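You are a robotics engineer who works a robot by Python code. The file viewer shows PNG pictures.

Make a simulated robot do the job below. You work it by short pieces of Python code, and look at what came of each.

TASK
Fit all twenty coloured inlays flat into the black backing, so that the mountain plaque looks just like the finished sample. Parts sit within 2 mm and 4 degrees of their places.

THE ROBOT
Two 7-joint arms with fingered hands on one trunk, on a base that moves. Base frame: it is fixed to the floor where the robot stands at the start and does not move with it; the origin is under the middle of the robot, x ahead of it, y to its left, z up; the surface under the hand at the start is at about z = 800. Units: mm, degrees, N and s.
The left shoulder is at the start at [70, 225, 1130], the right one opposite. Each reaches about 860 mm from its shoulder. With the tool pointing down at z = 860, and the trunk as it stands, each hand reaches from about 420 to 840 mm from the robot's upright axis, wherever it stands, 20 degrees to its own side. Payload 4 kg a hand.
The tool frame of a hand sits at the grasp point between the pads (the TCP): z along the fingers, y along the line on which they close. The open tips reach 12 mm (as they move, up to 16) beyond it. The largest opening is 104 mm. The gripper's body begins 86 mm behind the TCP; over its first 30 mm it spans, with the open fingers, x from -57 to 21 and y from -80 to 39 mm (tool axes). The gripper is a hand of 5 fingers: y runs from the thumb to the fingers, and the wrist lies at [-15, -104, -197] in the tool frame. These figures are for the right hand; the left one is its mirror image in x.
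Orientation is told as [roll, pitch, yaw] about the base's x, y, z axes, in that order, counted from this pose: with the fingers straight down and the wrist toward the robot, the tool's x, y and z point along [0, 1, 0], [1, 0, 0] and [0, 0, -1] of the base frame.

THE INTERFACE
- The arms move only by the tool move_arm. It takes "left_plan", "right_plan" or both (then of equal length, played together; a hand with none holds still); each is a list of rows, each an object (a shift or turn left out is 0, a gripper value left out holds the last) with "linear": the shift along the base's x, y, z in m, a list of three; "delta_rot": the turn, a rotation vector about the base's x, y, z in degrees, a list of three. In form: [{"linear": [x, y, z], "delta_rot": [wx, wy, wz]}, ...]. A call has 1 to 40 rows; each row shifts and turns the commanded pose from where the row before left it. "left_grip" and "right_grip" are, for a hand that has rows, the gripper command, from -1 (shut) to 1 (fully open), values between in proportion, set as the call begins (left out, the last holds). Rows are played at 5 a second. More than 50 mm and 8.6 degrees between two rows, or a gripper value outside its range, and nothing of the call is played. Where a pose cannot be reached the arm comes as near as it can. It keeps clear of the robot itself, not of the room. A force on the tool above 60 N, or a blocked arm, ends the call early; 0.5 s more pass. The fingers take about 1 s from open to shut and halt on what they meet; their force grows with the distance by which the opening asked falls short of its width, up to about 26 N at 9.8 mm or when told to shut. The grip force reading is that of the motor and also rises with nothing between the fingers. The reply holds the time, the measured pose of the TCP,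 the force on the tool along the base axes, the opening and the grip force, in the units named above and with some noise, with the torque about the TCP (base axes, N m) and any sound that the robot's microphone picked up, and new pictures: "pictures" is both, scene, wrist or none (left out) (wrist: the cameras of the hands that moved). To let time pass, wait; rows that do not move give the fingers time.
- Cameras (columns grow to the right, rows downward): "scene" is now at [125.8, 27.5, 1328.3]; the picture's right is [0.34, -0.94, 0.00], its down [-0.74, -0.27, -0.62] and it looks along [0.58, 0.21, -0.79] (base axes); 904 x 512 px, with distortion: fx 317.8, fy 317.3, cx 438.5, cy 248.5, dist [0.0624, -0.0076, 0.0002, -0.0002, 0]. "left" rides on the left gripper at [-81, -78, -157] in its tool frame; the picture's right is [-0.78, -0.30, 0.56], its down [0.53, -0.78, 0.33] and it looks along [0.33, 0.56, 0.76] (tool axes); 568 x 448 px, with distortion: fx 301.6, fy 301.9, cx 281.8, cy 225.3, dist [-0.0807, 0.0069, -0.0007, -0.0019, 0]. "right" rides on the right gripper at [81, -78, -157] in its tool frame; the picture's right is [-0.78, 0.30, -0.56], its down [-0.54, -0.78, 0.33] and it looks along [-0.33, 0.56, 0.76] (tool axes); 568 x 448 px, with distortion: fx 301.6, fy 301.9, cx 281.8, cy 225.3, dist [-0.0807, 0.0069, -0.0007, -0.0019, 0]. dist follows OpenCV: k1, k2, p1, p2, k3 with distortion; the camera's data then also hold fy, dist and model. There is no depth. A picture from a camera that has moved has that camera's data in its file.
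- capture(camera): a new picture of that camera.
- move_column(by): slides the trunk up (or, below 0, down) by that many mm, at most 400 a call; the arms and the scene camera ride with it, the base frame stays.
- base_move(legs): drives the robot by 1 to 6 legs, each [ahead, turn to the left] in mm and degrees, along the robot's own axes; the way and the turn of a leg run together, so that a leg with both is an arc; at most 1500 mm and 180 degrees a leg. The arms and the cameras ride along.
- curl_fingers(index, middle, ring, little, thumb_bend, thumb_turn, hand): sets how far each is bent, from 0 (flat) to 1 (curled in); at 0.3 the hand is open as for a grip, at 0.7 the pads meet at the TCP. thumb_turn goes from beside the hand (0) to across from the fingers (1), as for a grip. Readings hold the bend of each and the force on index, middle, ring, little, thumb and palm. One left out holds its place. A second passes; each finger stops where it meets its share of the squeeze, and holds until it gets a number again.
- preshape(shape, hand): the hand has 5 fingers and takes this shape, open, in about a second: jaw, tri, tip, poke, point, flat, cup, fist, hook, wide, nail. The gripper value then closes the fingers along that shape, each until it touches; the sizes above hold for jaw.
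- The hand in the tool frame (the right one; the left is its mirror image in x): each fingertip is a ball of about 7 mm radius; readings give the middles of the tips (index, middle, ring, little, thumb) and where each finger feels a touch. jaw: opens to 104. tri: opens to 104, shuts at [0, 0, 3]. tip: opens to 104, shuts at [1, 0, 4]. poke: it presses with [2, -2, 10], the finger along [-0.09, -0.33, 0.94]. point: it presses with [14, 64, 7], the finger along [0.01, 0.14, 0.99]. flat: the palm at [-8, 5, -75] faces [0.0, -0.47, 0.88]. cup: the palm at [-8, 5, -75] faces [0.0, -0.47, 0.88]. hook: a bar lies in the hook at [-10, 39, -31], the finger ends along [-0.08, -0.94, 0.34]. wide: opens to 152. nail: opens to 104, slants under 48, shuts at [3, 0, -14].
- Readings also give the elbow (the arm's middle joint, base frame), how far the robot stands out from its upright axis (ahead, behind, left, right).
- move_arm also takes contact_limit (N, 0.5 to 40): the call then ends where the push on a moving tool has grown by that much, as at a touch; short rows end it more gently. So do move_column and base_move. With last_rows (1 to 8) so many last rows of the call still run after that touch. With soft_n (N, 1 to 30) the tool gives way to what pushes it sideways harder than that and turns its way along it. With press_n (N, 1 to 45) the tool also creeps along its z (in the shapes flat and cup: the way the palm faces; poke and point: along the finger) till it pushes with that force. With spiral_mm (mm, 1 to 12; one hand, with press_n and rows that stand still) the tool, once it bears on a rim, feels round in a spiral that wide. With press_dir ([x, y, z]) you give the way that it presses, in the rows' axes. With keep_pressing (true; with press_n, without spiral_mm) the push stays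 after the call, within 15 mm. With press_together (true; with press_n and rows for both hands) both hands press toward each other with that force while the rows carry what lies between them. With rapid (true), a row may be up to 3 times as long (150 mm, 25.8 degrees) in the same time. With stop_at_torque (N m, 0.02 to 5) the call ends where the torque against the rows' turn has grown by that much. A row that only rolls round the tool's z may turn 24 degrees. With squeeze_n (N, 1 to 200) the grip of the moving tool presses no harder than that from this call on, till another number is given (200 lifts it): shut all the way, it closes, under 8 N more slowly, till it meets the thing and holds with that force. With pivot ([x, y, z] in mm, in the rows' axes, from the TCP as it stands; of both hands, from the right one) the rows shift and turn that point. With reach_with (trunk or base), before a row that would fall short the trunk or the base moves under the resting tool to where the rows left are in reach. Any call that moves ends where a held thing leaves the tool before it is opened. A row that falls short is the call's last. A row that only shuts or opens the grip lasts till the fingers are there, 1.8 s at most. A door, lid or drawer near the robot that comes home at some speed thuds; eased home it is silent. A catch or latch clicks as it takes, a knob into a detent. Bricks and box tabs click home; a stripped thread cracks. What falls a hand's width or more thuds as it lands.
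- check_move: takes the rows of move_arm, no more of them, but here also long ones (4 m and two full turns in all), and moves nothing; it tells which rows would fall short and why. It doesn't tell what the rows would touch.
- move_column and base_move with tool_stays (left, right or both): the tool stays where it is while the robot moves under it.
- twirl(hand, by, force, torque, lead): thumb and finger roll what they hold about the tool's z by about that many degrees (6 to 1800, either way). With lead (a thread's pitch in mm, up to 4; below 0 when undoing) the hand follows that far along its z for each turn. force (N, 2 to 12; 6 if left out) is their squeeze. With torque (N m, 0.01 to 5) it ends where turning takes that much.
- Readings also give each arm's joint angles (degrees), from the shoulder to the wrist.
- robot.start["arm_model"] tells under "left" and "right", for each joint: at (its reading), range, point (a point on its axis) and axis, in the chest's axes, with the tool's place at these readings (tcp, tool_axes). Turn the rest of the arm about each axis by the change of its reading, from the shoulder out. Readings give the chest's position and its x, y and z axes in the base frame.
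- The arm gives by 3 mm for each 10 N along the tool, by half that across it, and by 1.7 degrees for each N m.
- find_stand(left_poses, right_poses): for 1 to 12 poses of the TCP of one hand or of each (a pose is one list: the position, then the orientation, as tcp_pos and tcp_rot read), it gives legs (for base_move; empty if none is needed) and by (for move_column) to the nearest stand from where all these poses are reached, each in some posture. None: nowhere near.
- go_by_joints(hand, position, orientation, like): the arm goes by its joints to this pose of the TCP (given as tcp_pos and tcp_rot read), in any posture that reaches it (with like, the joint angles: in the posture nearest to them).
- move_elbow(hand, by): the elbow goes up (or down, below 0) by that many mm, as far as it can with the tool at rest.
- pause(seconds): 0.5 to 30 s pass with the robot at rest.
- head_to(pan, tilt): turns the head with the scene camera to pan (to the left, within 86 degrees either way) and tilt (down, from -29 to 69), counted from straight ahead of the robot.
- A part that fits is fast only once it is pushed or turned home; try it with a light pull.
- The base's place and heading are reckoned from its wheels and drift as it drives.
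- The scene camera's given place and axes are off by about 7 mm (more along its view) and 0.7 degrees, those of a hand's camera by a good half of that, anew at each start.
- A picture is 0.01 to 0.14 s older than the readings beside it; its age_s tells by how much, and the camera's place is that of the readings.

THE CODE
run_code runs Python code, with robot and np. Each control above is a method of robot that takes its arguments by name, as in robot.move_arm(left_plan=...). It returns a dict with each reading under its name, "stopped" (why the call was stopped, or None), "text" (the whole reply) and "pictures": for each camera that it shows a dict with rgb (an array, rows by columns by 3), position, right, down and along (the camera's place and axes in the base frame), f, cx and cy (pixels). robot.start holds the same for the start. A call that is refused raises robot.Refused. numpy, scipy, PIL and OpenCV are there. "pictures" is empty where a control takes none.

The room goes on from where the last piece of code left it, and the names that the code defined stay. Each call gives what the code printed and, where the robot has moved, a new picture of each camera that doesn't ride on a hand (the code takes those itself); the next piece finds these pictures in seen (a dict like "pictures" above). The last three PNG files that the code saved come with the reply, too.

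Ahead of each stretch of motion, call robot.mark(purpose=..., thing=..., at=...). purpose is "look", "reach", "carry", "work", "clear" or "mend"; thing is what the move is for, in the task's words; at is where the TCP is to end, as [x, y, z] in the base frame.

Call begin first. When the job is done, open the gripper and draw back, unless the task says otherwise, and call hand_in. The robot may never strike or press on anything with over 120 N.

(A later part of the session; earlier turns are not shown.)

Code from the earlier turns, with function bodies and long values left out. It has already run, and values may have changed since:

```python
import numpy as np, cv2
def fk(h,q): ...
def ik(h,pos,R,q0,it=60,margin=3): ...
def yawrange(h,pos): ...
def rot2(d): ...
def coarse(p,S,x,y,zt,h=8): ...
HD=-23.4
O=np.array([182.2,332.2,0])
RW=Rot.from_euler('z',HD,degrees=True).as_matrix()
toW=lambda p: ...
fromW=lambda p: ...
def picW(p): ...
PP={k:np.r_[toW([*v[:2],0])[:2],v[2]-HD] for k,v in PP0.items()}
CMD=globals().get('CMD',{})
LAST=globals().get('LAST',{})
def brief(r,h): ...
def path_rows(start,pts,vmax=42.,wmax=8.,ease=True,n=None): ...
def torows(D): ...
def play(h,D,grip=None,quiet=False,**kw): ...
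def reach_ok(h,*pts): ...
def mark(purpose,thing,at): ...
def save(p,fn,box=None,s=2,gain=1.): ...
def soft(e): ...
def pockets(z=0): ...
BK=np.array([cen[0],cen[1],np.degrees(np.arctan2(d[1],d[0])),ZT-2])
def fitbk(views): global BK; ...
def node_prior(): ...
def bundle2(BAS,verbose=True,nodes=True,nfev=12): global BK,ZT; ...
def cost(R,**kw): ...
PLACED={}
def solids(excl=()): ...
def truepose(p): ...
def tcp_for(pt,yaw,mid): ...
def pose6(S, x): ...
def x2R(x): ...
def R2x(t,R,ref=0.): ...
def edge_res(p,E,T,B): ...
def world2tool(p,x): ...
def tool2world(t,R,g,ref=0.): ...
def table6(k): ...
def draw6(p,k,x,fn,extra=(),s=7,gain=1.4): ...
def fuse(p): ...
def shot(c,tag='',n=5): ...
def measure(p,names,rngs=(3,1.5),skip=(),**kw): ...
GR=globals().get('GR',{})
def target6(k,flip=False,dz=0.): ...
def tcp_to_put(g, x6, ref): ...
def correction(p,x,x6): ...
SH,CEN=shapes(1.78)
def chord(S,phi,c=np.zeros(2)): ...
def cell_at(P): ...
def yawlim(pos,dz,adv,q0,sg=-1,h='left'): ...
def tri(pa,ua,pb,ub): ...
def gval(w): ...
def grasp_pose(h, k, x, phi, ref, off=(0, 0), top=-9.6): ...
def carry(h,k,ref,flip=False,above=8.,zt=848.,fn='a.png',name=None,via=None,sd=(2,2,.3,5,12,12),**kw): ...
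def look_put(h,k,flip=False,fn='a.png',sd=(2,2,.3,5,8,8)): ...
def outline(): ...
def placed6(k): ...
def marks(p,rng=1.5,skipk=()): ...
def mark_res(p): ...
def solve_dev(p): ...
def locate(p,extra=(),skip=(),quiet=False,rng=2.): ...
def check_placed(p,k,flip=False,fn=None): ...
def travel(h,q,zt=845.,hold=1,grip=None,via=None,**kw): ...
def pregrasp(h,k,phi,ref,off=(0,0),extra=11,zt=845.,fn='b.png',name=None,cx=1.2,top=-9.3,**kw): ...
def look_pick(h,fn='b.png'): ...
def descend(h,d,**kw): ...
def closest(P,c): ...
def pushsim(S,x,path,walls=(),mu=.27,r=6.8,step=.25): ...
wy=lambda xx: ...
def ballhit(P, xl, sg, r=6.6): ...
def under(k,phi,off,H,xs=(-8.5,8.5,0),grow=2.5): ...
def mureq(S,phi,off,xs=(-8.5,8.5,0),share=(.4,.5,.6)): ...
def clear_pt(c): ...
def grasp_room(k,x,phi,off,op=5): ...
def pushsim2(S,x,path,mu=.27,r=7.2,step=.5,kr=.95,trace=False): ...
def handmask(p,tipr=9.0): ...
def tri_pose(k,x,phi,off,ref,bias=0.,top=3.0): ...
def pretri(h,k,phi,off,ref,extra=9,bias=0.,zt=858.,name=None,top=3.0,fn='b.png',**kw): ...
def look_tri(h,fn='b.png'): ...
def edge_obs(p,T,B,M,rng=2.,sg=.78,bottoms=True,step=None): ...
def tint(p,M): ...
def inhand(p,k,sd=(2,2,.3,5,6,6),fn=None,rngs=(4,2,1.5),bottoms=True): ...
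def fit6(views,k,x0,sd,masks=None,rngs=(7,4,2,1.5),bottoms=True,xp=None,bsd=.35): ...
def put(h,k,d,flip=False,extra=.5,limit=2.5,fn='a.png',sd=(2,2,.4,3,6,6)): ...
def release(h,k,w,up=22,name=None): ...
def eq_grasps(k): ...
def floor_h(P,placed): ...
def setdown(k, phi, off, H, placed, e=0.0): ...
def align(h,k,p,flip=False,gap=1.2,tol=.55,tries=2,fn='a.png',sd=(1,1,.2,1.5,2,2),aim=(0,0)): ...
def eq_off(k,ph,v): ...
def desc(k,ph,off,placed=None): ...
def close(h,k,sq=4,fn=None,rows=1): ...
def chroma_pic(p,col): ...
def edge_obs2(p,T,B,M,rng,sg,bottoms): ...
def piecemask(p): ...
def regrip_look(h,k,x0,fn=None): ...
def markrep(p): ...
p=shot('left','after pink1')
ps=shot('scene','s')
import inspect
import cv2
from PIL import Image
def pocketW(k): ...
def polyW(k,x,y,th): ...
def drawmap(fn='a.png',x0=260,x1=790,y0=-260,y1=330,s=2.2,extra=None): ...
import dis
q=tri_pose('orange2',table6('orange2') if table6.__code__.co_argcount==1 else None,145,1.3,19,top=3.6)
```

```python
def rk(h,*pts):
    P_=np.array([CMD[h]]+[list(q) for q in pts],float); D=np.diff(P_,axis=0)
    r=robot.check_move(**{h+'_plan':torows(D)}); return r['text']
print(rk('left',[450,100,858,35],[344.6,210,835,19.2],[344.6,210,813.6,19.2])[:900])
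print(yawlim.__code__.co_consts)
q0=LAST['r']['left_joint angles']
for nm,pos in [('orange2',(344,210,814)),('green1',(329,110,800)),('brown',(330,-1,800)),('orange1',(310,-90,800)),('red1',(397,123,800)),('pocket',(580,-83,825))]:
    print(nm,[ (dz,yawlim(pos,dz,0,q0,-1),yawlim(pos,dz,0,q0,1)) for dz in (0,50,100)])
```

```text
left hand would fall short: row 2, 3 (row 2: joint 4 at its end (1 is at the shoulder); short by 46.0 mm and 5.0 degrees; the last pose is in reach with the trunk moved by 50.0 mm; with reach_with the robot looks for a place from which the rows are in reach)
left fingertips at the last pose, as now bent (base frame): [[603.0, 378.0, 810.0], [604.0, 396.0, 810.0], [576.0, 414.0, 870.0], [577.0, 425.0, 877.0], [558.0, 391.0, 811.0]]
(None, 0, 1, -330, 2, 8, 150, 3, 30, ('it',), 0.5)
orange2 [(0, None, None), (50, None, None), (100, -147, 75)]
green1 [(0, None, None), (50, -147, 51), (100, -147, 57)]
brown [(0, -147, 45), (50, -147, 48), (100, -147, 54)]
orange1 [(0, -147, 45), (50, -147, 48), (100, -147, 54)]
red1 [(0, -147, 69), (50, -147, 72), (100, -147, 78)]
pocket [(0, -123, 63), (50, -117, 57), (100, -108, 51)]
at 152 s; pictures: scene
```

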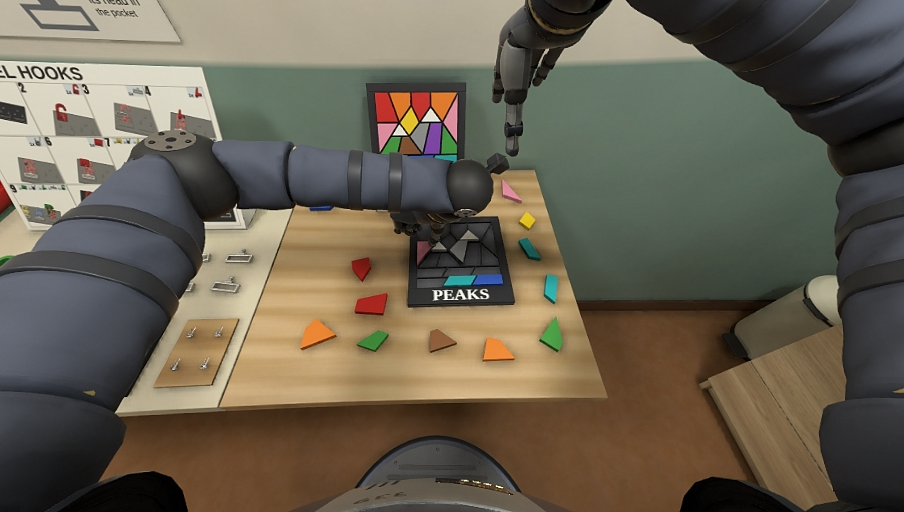

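```python
q,w=grasp_pose('left','brown',table6('brown'),92,23,off=(-1.2,0),top=-9.3); print(q,w)
print(rk('left',[q[0],q[1],845,q[3]],q)[:300])
mark('reach','brown inlay',q[:3])
r=robot.preshape(shape='nail',hand='left'); LAST['r']=r; brief(r,'left')
p=pregrasp('left','brown',92,23,off=(-1.2,0),extra=11,cx=1.2,top=-9.3,zt=850,name='brown')
```

```text
[332.3496096    5.11640852 800.71081477  20.88141833] 33.29896430416654
every row is in reach
left fingertips at the last pose, as now bent (base frame): [[511.0, 196.0, 797.0], [511.0, 214.0, 797.0], [482.0, 231.0, 857.0], [483.0, 242.0, 864.0], [465.0, 207.0, 798.0]]
t152.6 left tcp [524.8  31.5 852.2] rpy [-0.1 -0.1 46.3] cmd [525.5  32.5 853.1  46.3] F [-0.1 -1.   0.9] w 98.2 gf 0.1 tips [-1.6, 58.0, 2.9] [-0.3, -57.6, 2.4] ff [0.0, 0.1, 0.0, 0.0, 0.0, 0.1] stop None
t155.0 left tcp [335.   -1.1 813.4] rpy [ 0.   0.  21.3] cmd [334.3   0.1 813.   20.9] F [ 0.  -0.3 -0.6] w 49.8 gf 2.6 tips [-0.6, 30.6, -13.0] [-0.7, -30.2, -13.3] ff [0.0, 0.0, 0.1, 0.0, 0.0, 0.1] stop None
    {"left joints allow a turn about the tool's z of": [240.0, -30.0]}
locate dev [ 0.29 -0.02 -0.26  0.06 -0.1  -0.06] sd [0.09 0.1  0.12] ribs 33 0.59 edges 42 0.96 {'orange1': 4.38} true-cmd [ 1.28 -0.63  0.06] [-0.07 -0.06  0.3 ]
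pick brown [ 0.38  0.11 -0.17] {'n': 20, 'rms': 0.49, 'sd': array([0.07, 0.06, 0.05, 0.23, 0.05, 0.05]), 'edges': [0, 1, 2, 3], 'bias': -0.12}
to go [ -0.9    0.73 -12.35  -0.47] width 33.3
at 155 s; pictures: scene, b.png
```

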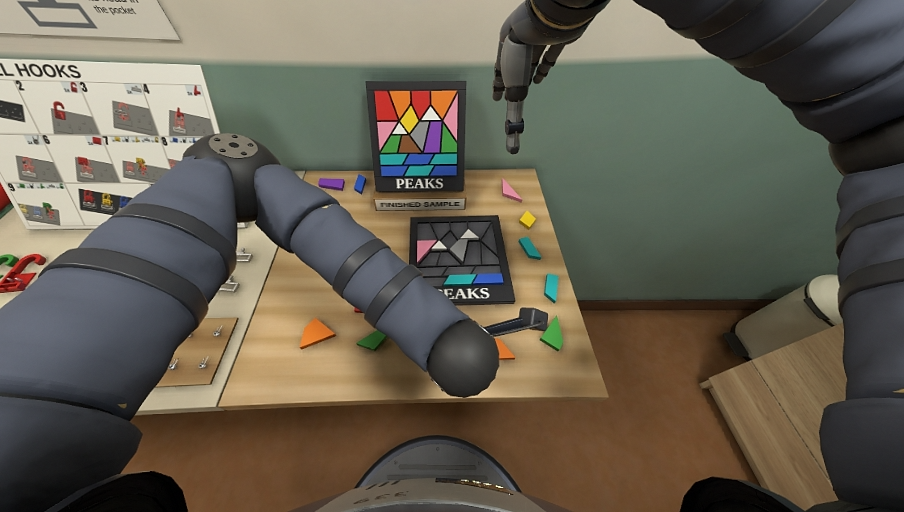

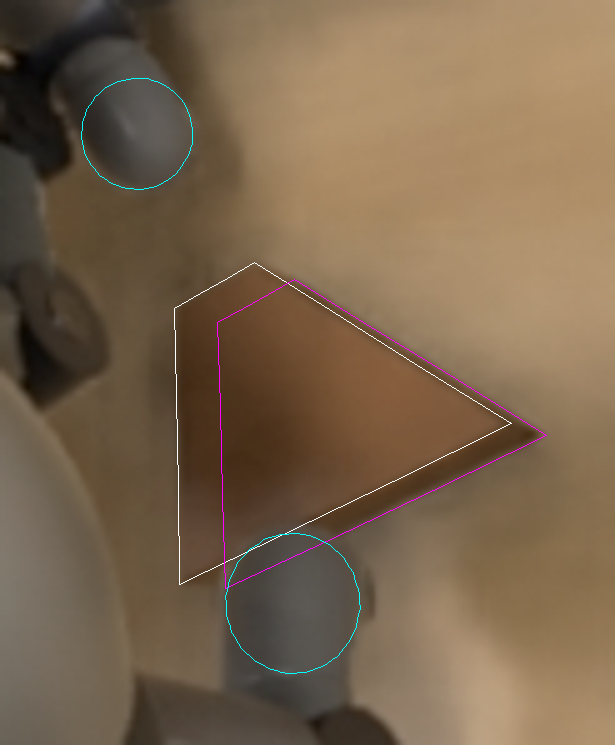

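```python
r=descend('left',p['d']+[0,0,-.3,0],contact_limit=3)
if not r['stopped']:
    p=close('left','brown',sq=4,fn='b.png',rows=1)
```

```text
t156.2 left tcp [332.8  -0.8 801.4] rpy [-0.1  0.  20.7] cmd [333.4   0.8 800.3  20.4] F [ 0.2  0.5 -0.3] w 49.8 gf 2.7 tips [-0.6, 30.6, -13.0] [-0.7, -30.2, -13.3] ff [0.1, 0.0, 0.1, 0.0, 0.0, 0.0] stop None
    {"left joints allow a turn about the tool's z of": [250.0, -30.0]}
t157.9 left tcp [332.7  -0.9 801.6] rpy [-0.2  0.1 20.7] cmd [333.4   0.8 800.3  20.4] F [-0.4 -0.1  0.5] w 27.6 gf 3.7 tips [-1.7, 20.4, -13.3] [-1.7, -22.7, -15.1] ff [5.1, 0.1, 0.1, 0.0, 5.6, 0.1] stop None
    {'left_mean force': [0.04, -0.13, 0.27], 'left_touch': [[0.6, 16.4, -7.1], None, None, None, [0.7, -17.7, -7.6]], "left joints allow a turn about the tool's z of": [250.0, -30.0]}
[[-1.7, 20.4, -13.3], [9.1, -2.6, -52.0]]
locate dev [ 0.43  0.79 -0.37  0.08 -0.07 -0.09] sd [0.1  0.09 0.12] ribs 25 0.81 edges 38 0.91 {'orange1': 1.61} true-cmd [-0.18 -0.34  0.77] [-0.12  0.03  0.2 ]
gripped brown [-1.07 -0.07 -0.   -1.04  0.06  0.08] {'n': 13, 'rms': 0.62, 'sd': array([0.09, 0.08, 0.05, 0.28, 0.38, 0.38]), 'edges': [0, 1, 2], 'bias': -0.17} in tool [-0.51 -3.96 -8.89]
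at 158 s; pictures: scene, b.png
```

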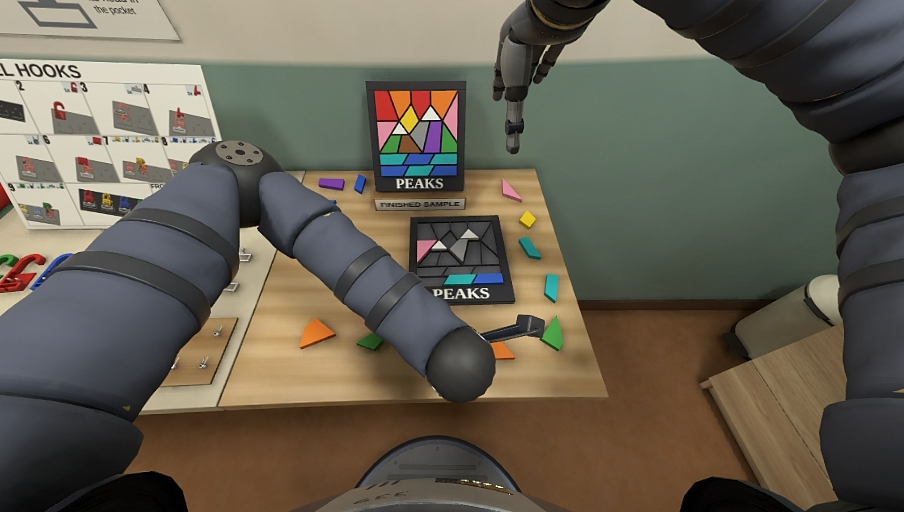

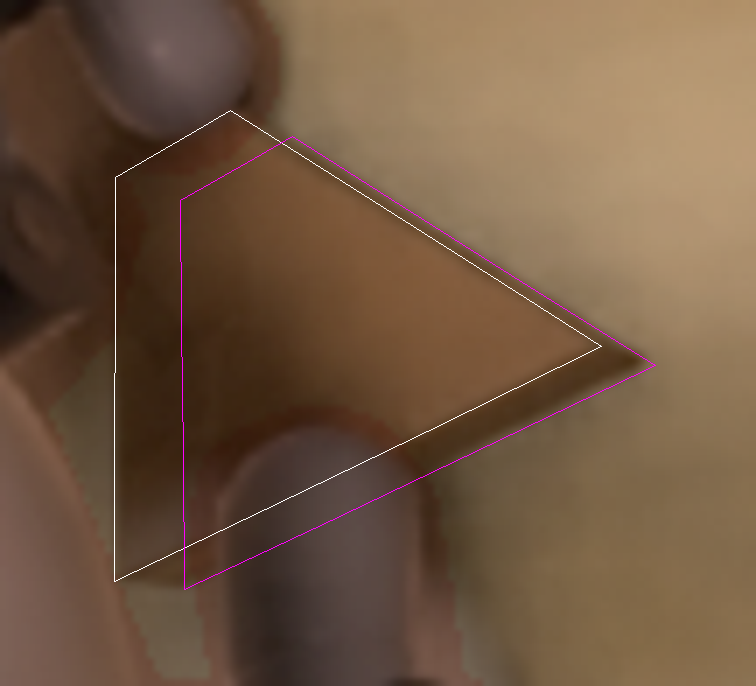

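```python
p=carry('left','brown',5,zt=845,above=9,name='brown',sd=(1.5,1.5,.4,3,10,10))
```

```text
t160.7 left tcp [497.5 -15.1 821.3] rpy [-0.1 -0.1  5.2] cmd [497.7 -14.7 820.7   5.4] F [ 0.1 -0.6  0.3] w 26.9 gf 3.7 tips [-2.1, 19.7, -12.7] [-2.0, -23.1, -14.5] ff [4.8, 0.1, 0.1, 0.1, 4.8, 0.0] stop None
    {'left_touch': [[1.8, 16.3, -8.7], None, None, None, [1.7, -18.3, -7.5]], "left joints allow a turn about the tool's z of": [70.0, -90.0]}
locate dev [-0.36 -0.25 -0.06  0.02 -0.04  0.05] sd [0.04 0.02 0.05] ribs 28 1.02 edges 48 1.37 {'yellow': 0.61} true-cmd [-0.4  -0.19  0.47] [-0.16 -0.17 -0.12]
held [492.95 -16.13 829.74 -86.75   4.55  -0.71] change [-0.41 -0.37 -0.03  0.92  4.49 -0.58] {'n': 15, 'rms': 0.3, 'sd': array([0.16, 0.23, 0.39, 0.36, 1.27, 1.07]), 'edges': [0, 1, 2], 'bias': -0.0}
to go [ 0.86  0.47 -9.43 -0.8 ] in tool [-0.83 -4.4  -8.56]
at 161 s; pictures: scene, a.png
```

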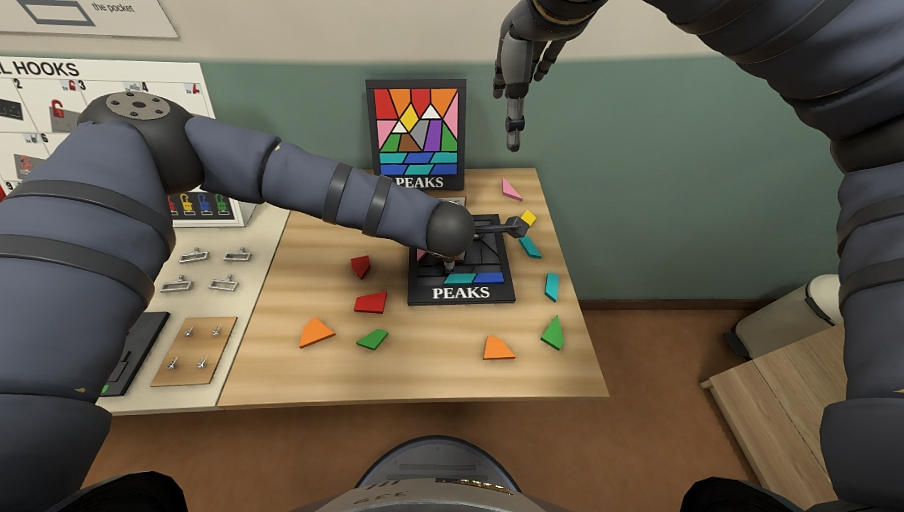

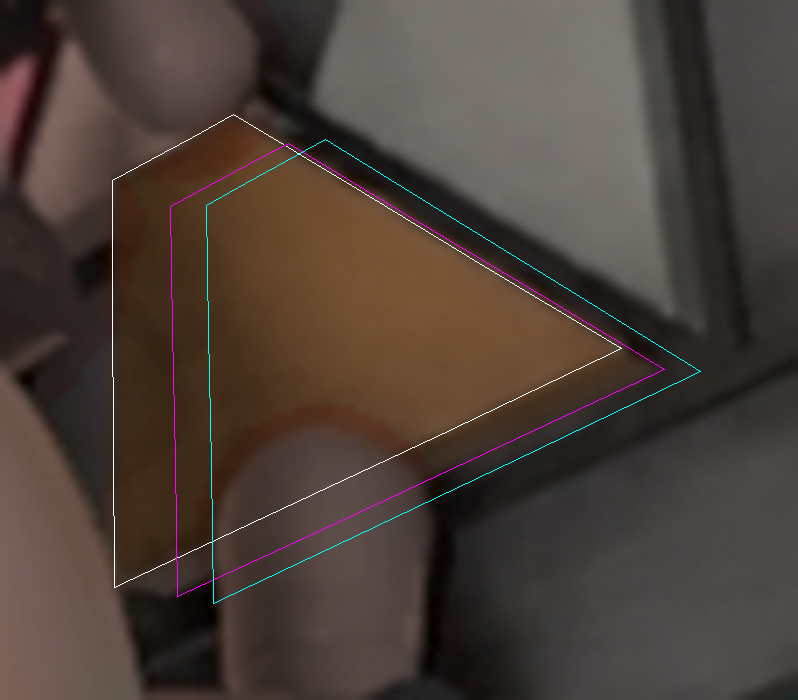

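```python
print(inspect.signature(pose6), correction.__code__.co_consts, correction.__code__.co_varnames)
o=pose6(SH['brown'],p['x']); print(np.round(np.array(o),2))
t=pose6(SH['brown'],target6('brown')); print(np.round(np.array(t),2))
print(p['d'], p['x'], target6('brown'))
```

```text
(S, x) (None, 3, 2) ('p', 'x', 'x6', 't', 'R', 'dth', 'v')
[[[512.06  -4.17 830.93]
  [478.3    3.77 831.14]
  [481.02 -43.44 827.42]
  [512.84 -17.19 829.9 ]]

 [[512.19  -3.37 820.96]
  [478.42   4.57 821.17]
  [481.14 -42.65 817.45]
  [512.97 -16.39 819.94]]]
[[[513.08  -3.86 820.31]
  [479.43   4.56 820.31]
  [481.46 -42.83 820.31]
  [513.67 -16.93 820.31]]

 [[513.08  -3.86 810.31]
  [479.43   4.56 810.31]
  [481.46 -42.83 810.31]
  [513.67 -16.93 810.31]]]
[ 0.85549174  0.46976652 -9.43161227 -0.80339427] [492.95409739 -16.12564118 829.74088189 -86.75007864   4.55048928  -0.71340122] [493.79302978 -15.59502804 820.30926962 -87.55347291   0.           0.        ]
at 161 s; pictures: none, as the robot has not moved
```

```python
def dlow(p,k,f=0.6):
    o=np.array(pose6(SH[k],p['x'])); sh=(o[1]-o[0])[:,:2].mean(0)
    d=np.array(p['d'],float); d[:2]-=f*sh
    return d,o[1][:,2].min()-BK[3]
def near(h,k,p,flip=False,gap=1.0,sd=(1,1,.3,1.5,3,3),yawtol=0.45,fn='a.png'):
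    d,g=dlow(p,k); d[2]=min(0,-(g-gap))
    if abs(d[3])<yawtol: d[3]=0
    GR[h]=p['g']
    r=play(h,[d*[.7,.7,.45,.7],d*[.3,.3,.55,.3],np.zeros(4)],contact_limit=3)
    p=look_put(h,k,flip,fn,sd); d,g=dlow(p,k); print('bottom to go',np.round(d,2),'gap',round(g,2)); return p
p=near('left','brown',p)
```

```text
t161.5 left tcp [497.7 -14.6 819.6] rpy [-0.3 -0.1  4.9] cmd [498.5 -14.7 818.6   4.6] F [-0.7 -0.9 -0.5] w 26.9 gf 3.9 tips [-2.1, 19.7, -12.7] [-2.0, -23.1, -14.5] ff [4.8, 0.1, 0.1, 0.1, 4.9, 0.0] stop None
    {'left_touch': [[1.8, 16.0, -8.1], None, None, None, [2.0, -18.3, -6.7]], "left joints allow a turn about the tool's z of": [60.0, -90.0]}
locate dev [ 0.18 -0.04 -0.13  0.05  0.   -0.08] sd [0.04 0.02 0.06] ribs 27 1.21 edges 46 1.02 {'yellow': 0.76} true-cmd [-0.28  0.29  0.78] [-0.22 -0.12  0.21]
held [493.9  -15.57 827.91 -87.33   4.35  -1.06] change [ 0.05  0.03 -0.   -0.11 -0.14 -0.34] {'n': 16, 'rms': 0.29, 'sd': array([0.14, 0.19, 0.29, 0.35, 1.17, 1.  ]), 'edges': [0, 1, 2], 'bias': 0.06}
to go [-0.1  -0.04 -7.6  -0.22] in tool [-0.81 -4.34 -8.56]
bottom to go [-0.21 -0.49 -7.6  -0.22] gap 1.34
at 162 s; pictures: scene, a.png
```

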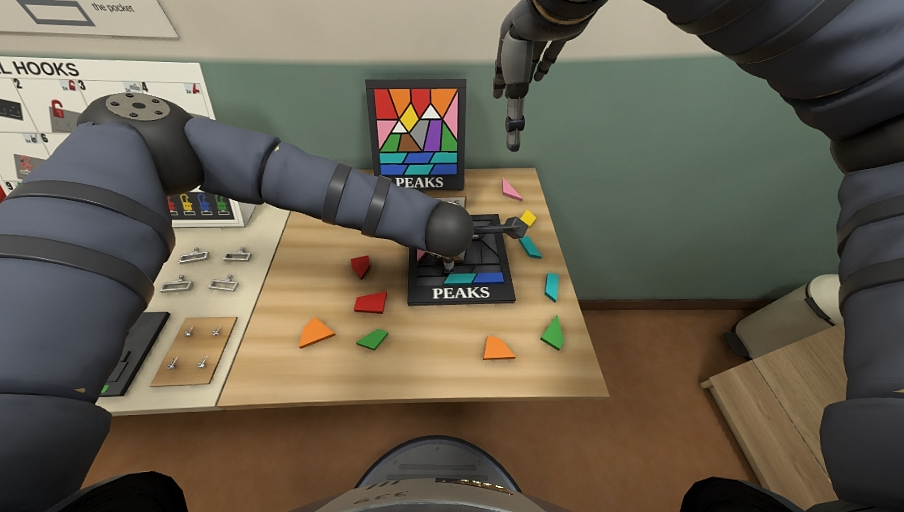

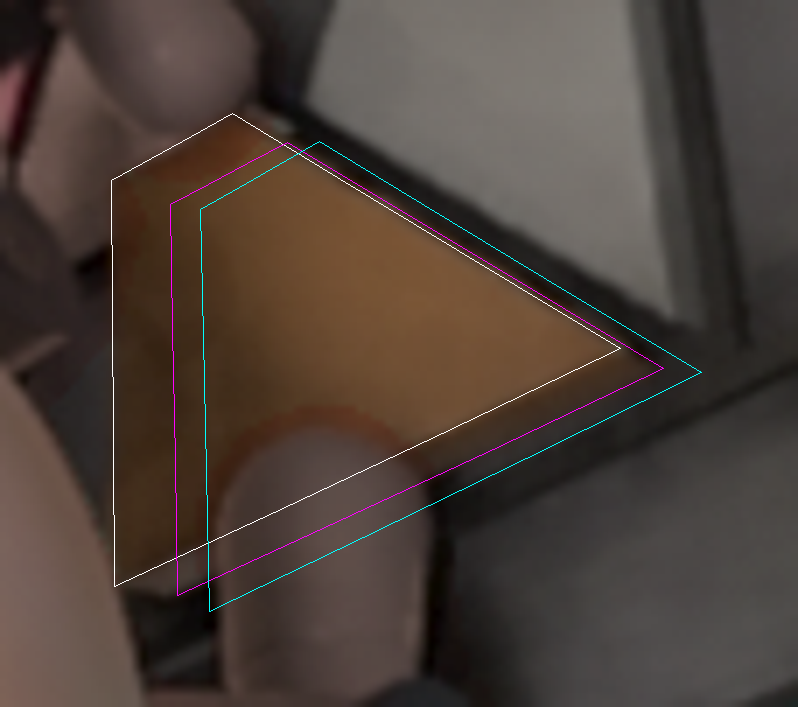

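```python
GR['left']=p['g']
p=put('left','brown',[-0.1,-0.3,p['d'][2],0],sd=(1,1,.4,1.5,4,4))
```

```text
t163.4 left tcp [496.8 -14.  813.7] rpy [-0.2 -0.1  4.9] cmd [496.8 -14.  813.7   4.9] F [0.6 0.6 0.5] w 26.4 gf 4.0 tips [-2.5, 21.5, -12.7] [-2.1, -22.7, -15.5] ff [5.5, 0.1, 0.1, 0.0, 5.1, 0.1] stop stopped in row 7 (left hand): the force on the tool changed by as much as was asked; the commanded pose now lies on the row's line, as far along as the tool got
    {'left_touch': [[0.5, 16.0, -6.2], None, None, None, [1.7, -17.1, -7.7]], "left joints allow a turn about the tool's z of": [70.0, -90.0]}
locate dev [ 0.61  0.03  0.46  0.01 -0.02 -0.01] sd [0.04 0.02 0.05] ribs 28 1.13 edges 51 1.08 {} true-cmd [0.87 0.55 0.83] [-0.17 -0.16 -0.11]
held [494.42 -14.58 823.12 -86.8    7.25  -1.74] change [ 1.    0.05  0.04  0.53  2.85 -0.65] {'n': 13, 'rms': 0.63, 'sd': array([0.2 , 0.24, 0.38, 0.26, 1.13, 2.04]), 'edges': [0, 1, 2], 'bias': -0.16}
off target [ 0.62  1.02  2.81  0.75  7.25 -1.74]
at 163 s; pictures: scene, a.png
```

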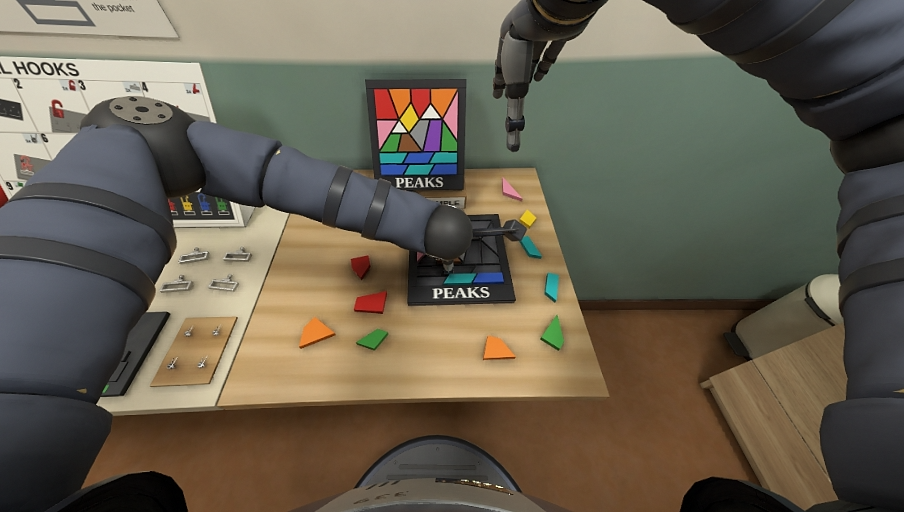

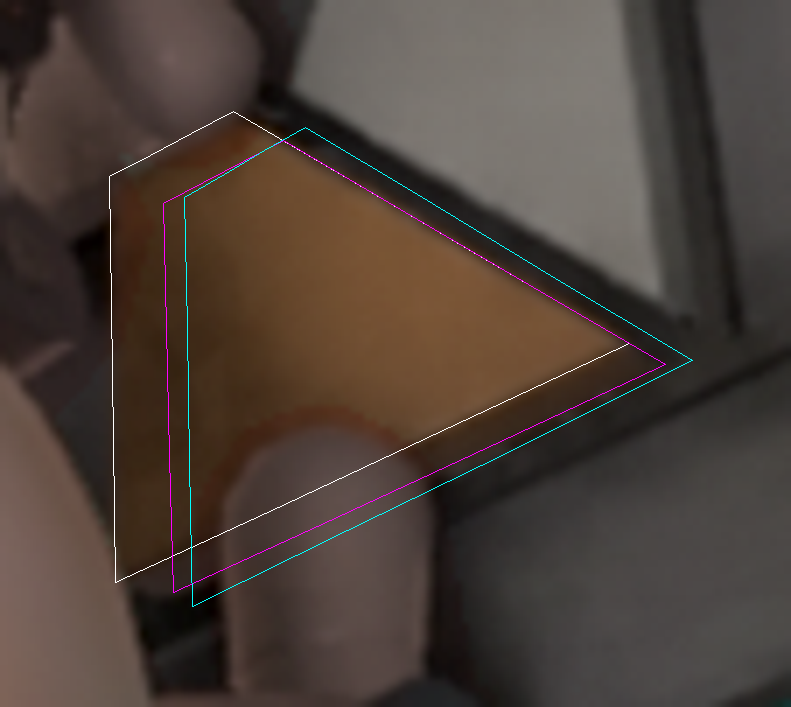

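```python
GR['left']=p['g']
print(np.round(np.array(pose6(SH['brown'],p['x']))[1]-np.array(pose6(SH['brown'],target6('brown')))[1],2))
r=play('left',[[-.2,-.8,.2,0],[-.2,-.9,0,0],[0,0,0,0]],contact_limit=3)
p=look_put('left','brown',False,'a.png',(1,1,.4,1.5,4,4))
print(np.round(np.array(pose6(SH['brown'],p['x']))[1]-np.array(pose6(SH['brown'],target6('brown')))[1],2))
```

```text
[[ 0.74  2.4   4.99]
 [ 0.63  1.96  4.97]
 [ 1.35  2.36 -0.92]
 [ 0.94  2.51  3.37]]
t164.1 left tcp [496.2 -16.4 813.8] rpy [-0.2 -0.1  4.9] cmd [496.4 -15.7 813.9   4.9] F [-0.1 -0.3 -1.1] w 26.3 gf 4.1 tips [-2.5, 21.5, -12.7] [-2.1, -22.7, -15.5] ff [5.2, 0.0, 0.1, 0.0, 4.9, 0.0] stop None
    {'left_touch': [[1.1, 16.8, -7.0], None, None, None, [1.2, -17.1, -7.0]], "left joints allow a turn about the tool's z of": [70.0, -90.0]}
locate dev [ 0.45  0.43  0.43  0.02 -0.03 -0.  ] sd [0.04 0.02 0.05] ribs 28 0.84 edges 47 1.22 {} true-cmd [0.52 0.32 0.39] [-0.15 -0.15 -0.08]
held [493.85 -16.37 822.83 -86.7    7.27  -2.75] change [ 0.18  0.14 -0.05  0.07 -0.   -1.02] {'n': 16, 'rms': 0.6, 'sd': array([0.16, 0.23, 0.38, 0.21, 1.16, 0.98]), 'edges': [0, 1, 2], 'bias': -0.18}
to go [-0.04  0.73 -2.52 -0.85] in tool [-0.71 -3.15 -8.54]
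[[ 0.3   0.62  5.04]
 [ 0.19  0.15  4.43]
 [ 1.04  0.56 -1.43]
 [ 0.53  0.73  3.43]]
at 164 s; pictures: scene, a.png
```

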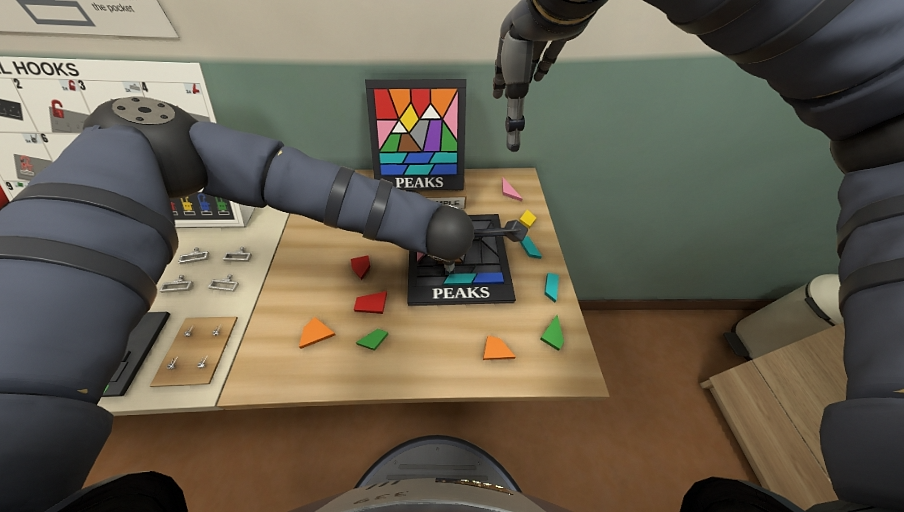

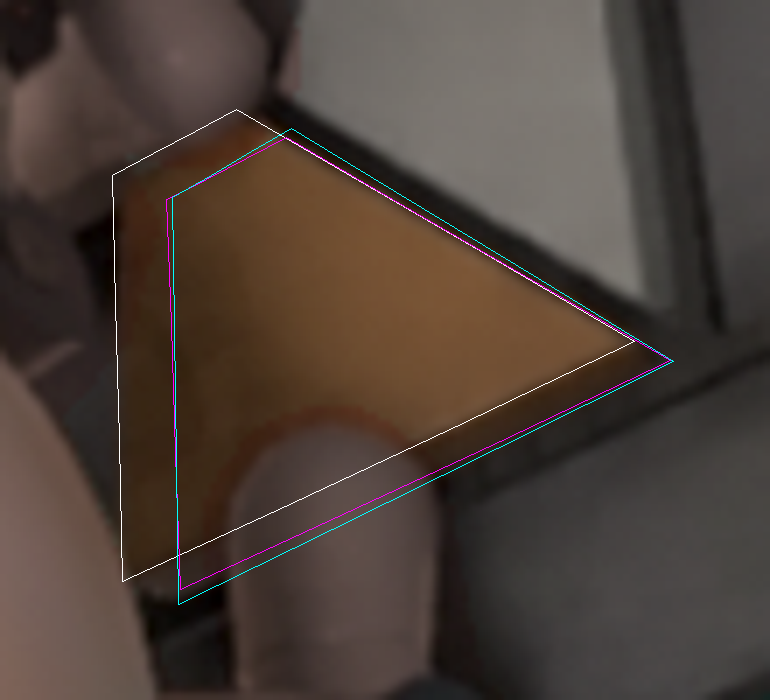

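```python
GR['left']=p['g']
r=play('left',[[-.1,-.4,-.5,0],[0,0,-.6,0],[0,0,0,0]],contact_limit=3)
p=look_put('left','brown',False,'b.png',(1,1,.4,1.5,4,4))
e=np.array(pose6(SH['brown'],p['x']))[1]-np.array(pose6(SH['brown'],target6('brown')))[1]; print(np.round(e,2))
if np.abs(e[:,:2]).max()<1.0:
    r=release('left','brown',41,up=28,name='brown'); p=shot('left','after brown'); print(check_placed(p,'brown',fn='a.png'))
```

```text
t164.9 left tcp [497.  -16.7 813.9] rpy [-0.3 -0.1  4.8] cmd [496.3 -16.1 812.8   4.9] F [0.1 0.8 1.8] w 26.3 gf 4.3 tips [-2.5, 21.5, -12.7] [-2.1, -22.7, -15.5] ff [6.8, 0.1, 0.0, 0.0, 5.3, 0.0] stop None
    {'left_touch': [[1.3, 17.3, -6.9], None, None, None, [2.0, -16.9, -6.8]], "left joints allow a turn about the tool's z of": [70.0, -90.0]}
locate dev [-0.01  0.51 -0.07 -0.   -0.01  0.04] sd [0.04 0.02 0.06] ribs 27 0.97 edges 47 0.98 {} true-cmd [0.81 0.19 0.91] [-0.25 -0.15 -0.12]
held [494.14 -16.7  822.16 -87.52   6.35  -2.31] change [ 0.09  0.18 -0.08 -0.78 -0.81  0.45] {'n': 15, 'rms': 0.62, 'sd': array([0.17, 0.24, 0.38, 0.36, 1.47, 1.04]), 'edges': [0, 1, 2], 'bias': -0.38}
to go [-0.34  1.1  -1.85 -0.03] in tool [-0.54 -3.04 -8.46]
[[ 0.7  -0.1   3.99]
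 [ 0.7  -0.1   3.57]
 [ 0.83  0.19 -1.59]
 [ 0.73 -0.02  2.57]]
locate dev [ 0.28 -0.22 -0.11  0.02  0.   -0.02] sd [0.05 0.04 0.07] ribs 29 0.95 edges 56 1.49 {'pink2': 0.36, 'yellow': 0.68} true-cmd [ 1.63 -1.26  0.27] [-0.22 -0.16 -0.08]
placed brown flat fit [-0.82 -0.31  0.21] 14 0.31 [0, 1, 2, 3] free [-0.88 -0.29  0.05  0.26 -0.12  1.06] 0.24 [0.33 0.45 0.95 0.33 1.52 1.21]
(array([492.97607817, -15.90066933, 820.30891454, -87.34455586,   0.00003779,   0.00157005]), array([492.91730215, -15.88428123, 820.35833827, -87.29510384,  -0.12125008,   1.05906834]))
at 167 s; pictures: scene, b.png, a.png
```

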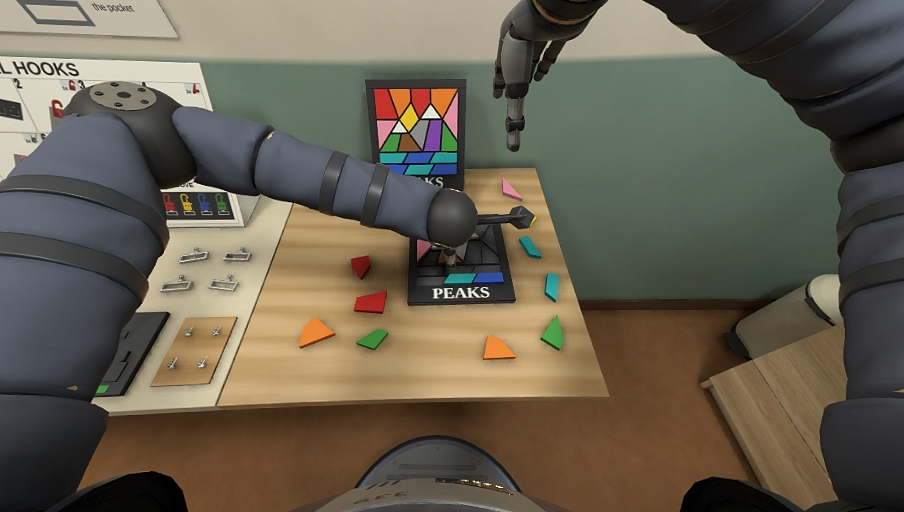

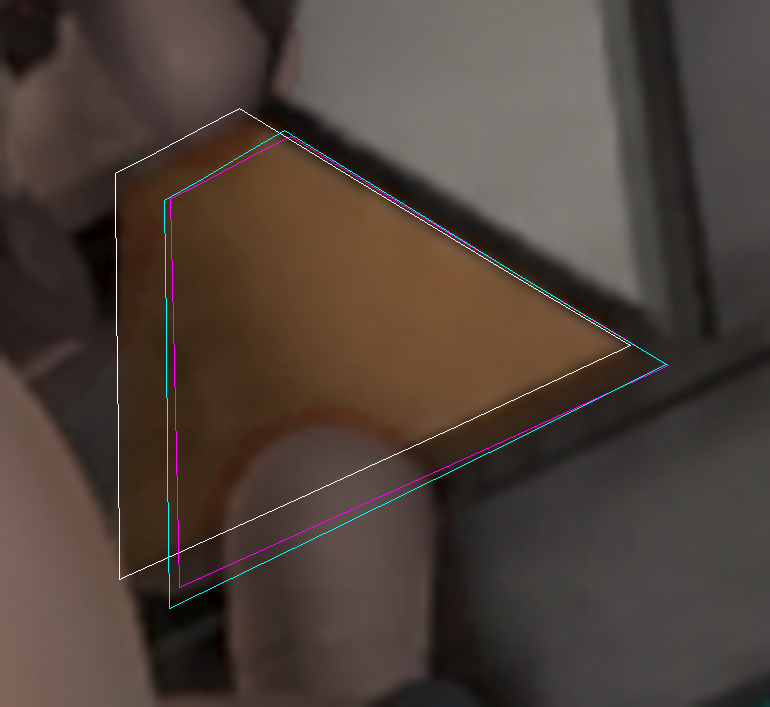

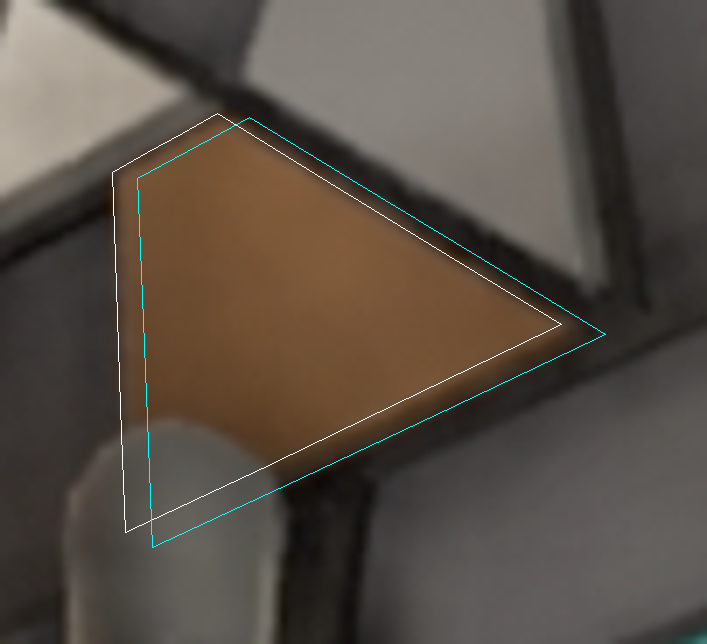

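```python
def picknail(h,k,phi,ref,name,off=(0,0),cx=1.5,top=-9.3,extra=11,zt=845,sq=4,**kw):
    p=pregrasp(h,k,phi,ref,off=off,extra=extra,cx=cx,top=top,zt=zt,name=name,fn='c.png',**kw)
    d=p['d']
    if LAST['r']['stopped'] or np.hypot(d[0],d[1])>5 or abs(d[3])>4: print('CHECK'); return p
    r=descend(h,d+[0,0,-.5,0],contact_limit=3)
    if r['stopped']: print('STOPPED'); return p
    return close(h,k,sq=sq,fn='b.png',rows=1)
q,w=grasp_pose('left','red1',table6('red1'),9,5,top=-9.3); print(q,w, rk('left',[q[0],q[1],845,q[3]],q)[:200])
p=picknail('left','red1',9,5,'left red')
```

```text
[397.6325703  122.10285212 800.71081477   5.03607107] 33.6360365257337 every row is in reach
left fingertips at the last pose, as now bent (base frame): [[622.0, 276.0, 814.0], [595.0, 296.0, 848.0], [597.0, 312.0, 855.0], [599.0, 324.0, 862.0], [568.0, 294.0, 815.0]]
t169.4 left tcp [398.8 121.4 814.5] rpy [-0.2 -0.1  4.9] cmd [397.7 121.8 813.    5. ] F [ 0.8  0.1 -0.5] w 45.1 gf 0.1 tips [-1.2, 29.9, -14.1] [-0.7, -29.6, -15.4] ff [0.0, 0.1, 0.0, 0.0, 0.1, 0.0] stop None
    {"left joints allow a turn about the tool's z of": [70.0, -70.0]}
locate dev [ 0.06 -0.41  0.11  0.05 -0.02 -0.05] sd [0.1  0.07 0.17] ribs 21 1.3 edges 54 0.73 {} true-cmd [ 1.43 -0.26  1.26] [-0.16 -0.13 -0.22]
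pick red1 [ 0.32  0.16 -0.09] {'n': 26, 'rms': 1.08, 'sd': array([0.06, 0.06, 0.05, 0.17, 0.05, 0.05]), 'edges': [0, 1, 2, 3], 'bias': -0.21}
to go [ -1.11   0.42 -13.55   0.13] width 33.6
t170.7 left tcp [397.6 123.2 797.6] rpy [-0.3 -0.1  4.9] cmd [396.5 122.2 798.9   5.2] F [ 0.2 -0.5 -0.4] w 45.1 gf 0.1 tips [-1.2, 29.9, -14.1] [-0.7, -29.6, -15.4] ff [0.0, 0.0, 0.0, 0.0, 0.1, 0.0] stop None
    {"left joints allow a turn about the tool's z of": [70.0, -70.0]}
t172.0 left tcp [397.2 123.2 797.9] rpy [-0.3 -0.1  4.9] cmd [396.5 122.2 798.9   5.2] F [-0.8 -0.1  1.8] w 29.9 gf 4.1 tips [-2.6, 20.9, -14.2] [-1.7, -25.3, -15.1] ff [3.6, 0.0, 0.0, 0.0, 4.1, 0.0] stop None
    {'left_mean force': [0.2, -0.03, 0.32], 'left_touch': [[-2.4, 16.3, -11.9], None, None, None, [-5.2, -18.9, -9.6]], "left joints allow a turn about the tool's z of": [70.0, -70.0]}
[[-2.6, 20.9, -14.2], [8.7, -4.1, -49.8]]
locate dev [ 0.44 -0.66  0.51  0.04 -0.05 -0.07] sd [0.13 0.06 0.19] ribs 14 1.33 edges 50 0.73 {} true-cmd [ 1.36  0.59 -0.55] [-0.2  -0.17 -0.41]
gripped red1 [-0.47 -0.44 -0.   -0.26  0.06  0.01] {'n': 10, 'rms': 0.26, 'sd': array([0.09, 0.12, 0.05, 0.24, 0.39, 0.36]), 'edges': [0, 1, 2], 'bias': -0.27} in tool [  0.2   -1.04 -11.62]
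at 172 s; pictures: scene, c.png, b.png
```

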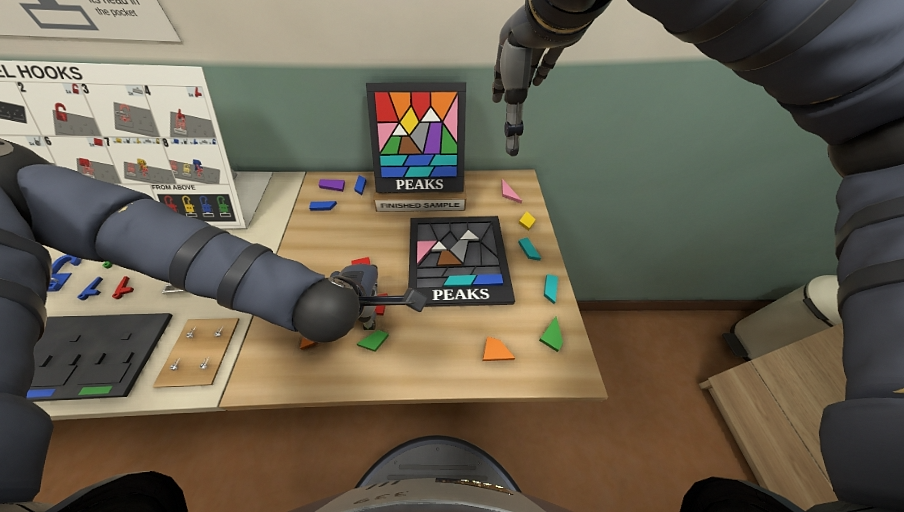

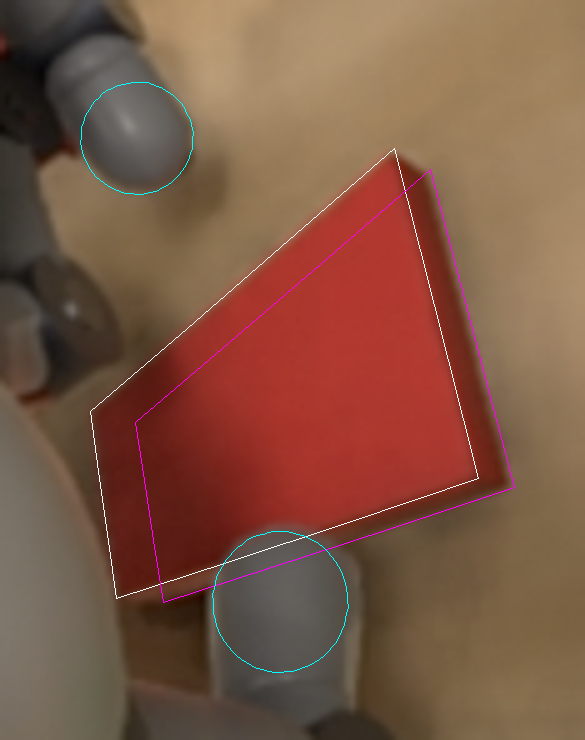

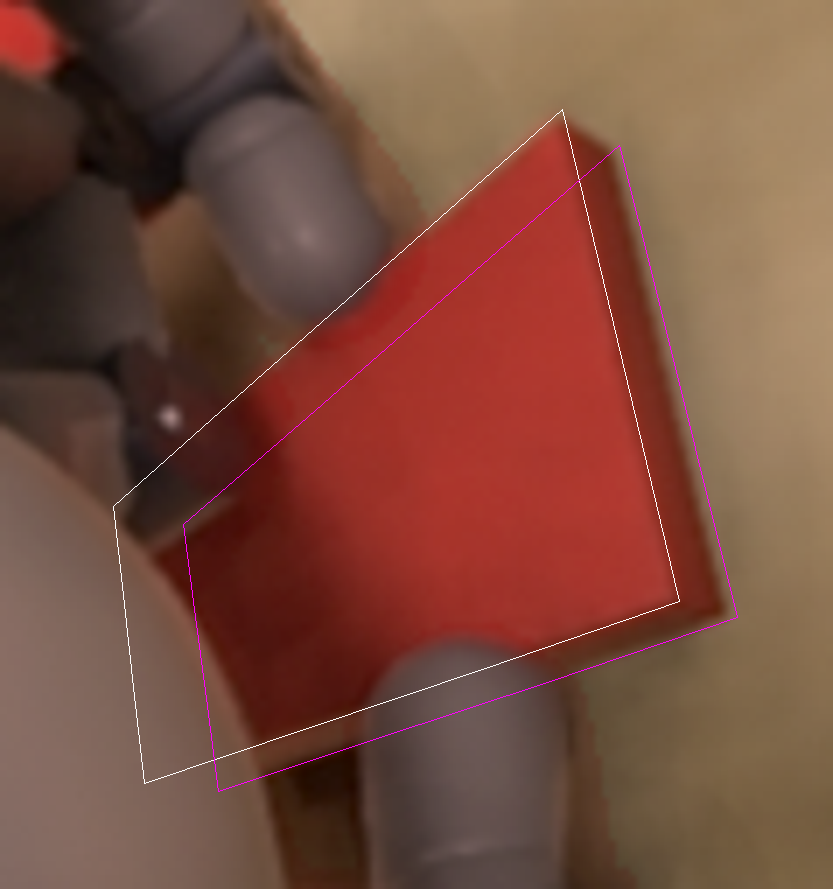

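```python
t6=target6('red1'); q=tcp_to_put(GR['left'],t6,-79); print(q)
mark('carry','left red inlay',q[:3])
r=play('left',[[0,0,2,0],[0,0,3,0],[0,0,5,0],[0,0,0,0]])
p=shot('left','lift red1'); o=inhand(p,'red1',sd=(2,2,2,3,10,10),fn='a.png')
```

```text
[564.71102404  29.58565238 808.69172123 -78.48464511]
t173.0 left tcp [397.5 121.9 807.8] rpy [-0.3 -0.1  4.9] cmd [396.5 122.2 808.9   5.2] F [ 0.  -0.8 -0.2] w 28.9 gf 3.6 tips [-2.3, 20.8, -12.8] [-1.9, -23.9, -15.7] ff [3.2, 0.1, 0.1, 0.0, 3.0, 0.0] stop None
    {'left_touch': [[-5.7, 16.2, -6.7], None, None, None, [-7.4, -19.2, -7.8]], "left joints allow a turn about the tool's z of": [70.0, -70.0]}
locate dev [ 0.21 -0.21  0.04  0.07 -0.01 -0.03] sd [0.11 0.07 0.17] ribs 17 1.08 edges 52 0.78 {} true-cmd [ 1.62 -0.28 -0.76] [-0.19 -0.17 -0.39]
held [398.15 122.4  816.71  -2.    -4.03   2.74] change [ 1.07  0.31 -3.09  2.29 -4.09  2.72] {'n': 19, 'rms': 0.77, 'sd': array([0.35, 0.37, 0.96, 0.26, 0.71, 0.54]), 'edges': [0, 1, 2], 'bias': 0.25}
at 173 s; pictures: scene
```

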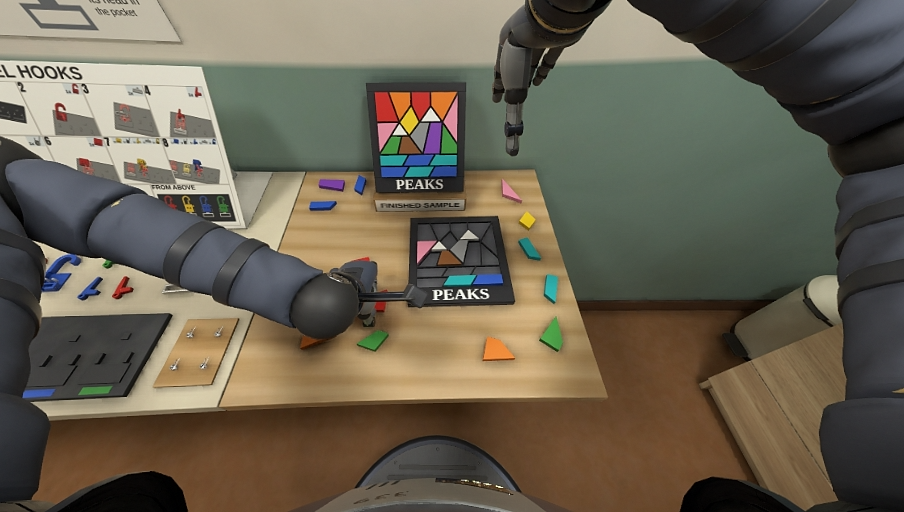

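View /tmp/a.png

```text
The path /tmp/a.png does not exist. Please provide a valid path.
```

```python
import os; print(os.getcwd(), type(o), (o.keys() if isinstance(o,dict) else o))
dis.dis(inhand) if False else None
save(p,'b.png',(60,100,420,400),2.5,1.2)
```

```text
/workdir/runs/start0 <class 'numpy.ndarray'> [398.14568254 122.39630289 816.70850015  -2.00170439  -4.03392869   2.73585271]
at 173 s; pictures: b.png
```

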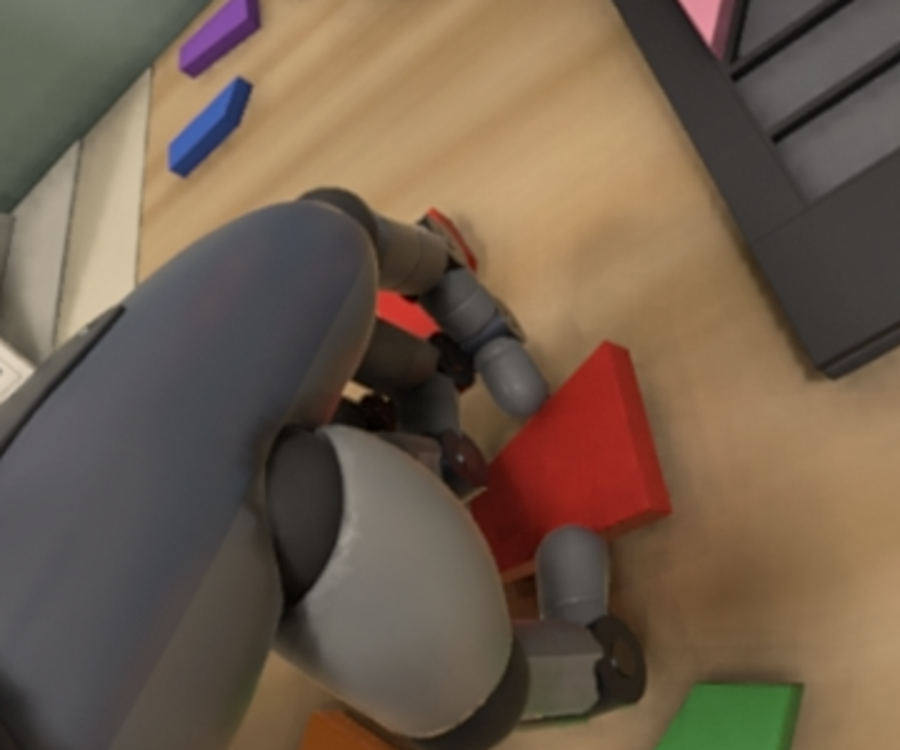

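```python
GR['left']=p['g']
p=carry('left','red1',-79,zt=845,above=10,name='left red',sd=(1.5,1.5,.6,3,6,6)); d,g=dlow(p,'red1'); print(d,g)
```

```text
t176.9 left tcp [564.6  28.8 821.2] rpy [ -0.1  -0.2 -80.8] cmd [564.3  30.6 822.1 -80.8] F [-0.1 -0.2 -0.4] w 28.5 gf 4.1 tips [-1.7, 20.2, -13.5] [-2.3, -24.3, -14.3] ff [3.4, 0.0, 0.1, 0.0, 3.2, 0.0] stop None
    {'left_touch': [[-5.5, 15.2, -6.9], None, None, None, [-8.3, -18.6, -8.2]], "left joints allow a turn about the tool's z of": [90.0, -20.0]}
locate dev [ 0.37  0.53 -0.31 -0.05 -0.07  0.09] sd [0.04 0.06 0.12] ribs 33 1.21 edges 70 1.12 {'yellow': 0.63, 'teal3': 0.53} true-cmd [ 0.96 -0.97 -1.06] [-0.1  -0.28  0.04]
held [566.58  30.47 828.93 -88.58  -2.89   9.27] change [ 0.91  0.75 -0.31 -1.06 -5.2   5.15] {'n': 12, 'rms': 0.61, 'sd': array([0.71, 0.18, 0.55, 0.63, 0.98, 2.46]), 'edges': [0, 1, 2], 'bias': -0.28}
to go [-1.86  0.15 -8.62  1.03] in tool [ 1.45 -0.54 -7.91]
[-0.8936711   0.45409232 -8.62255141  1.02786259] -0.5989322842497131
at 177 s; pictures: scene, a.png
```

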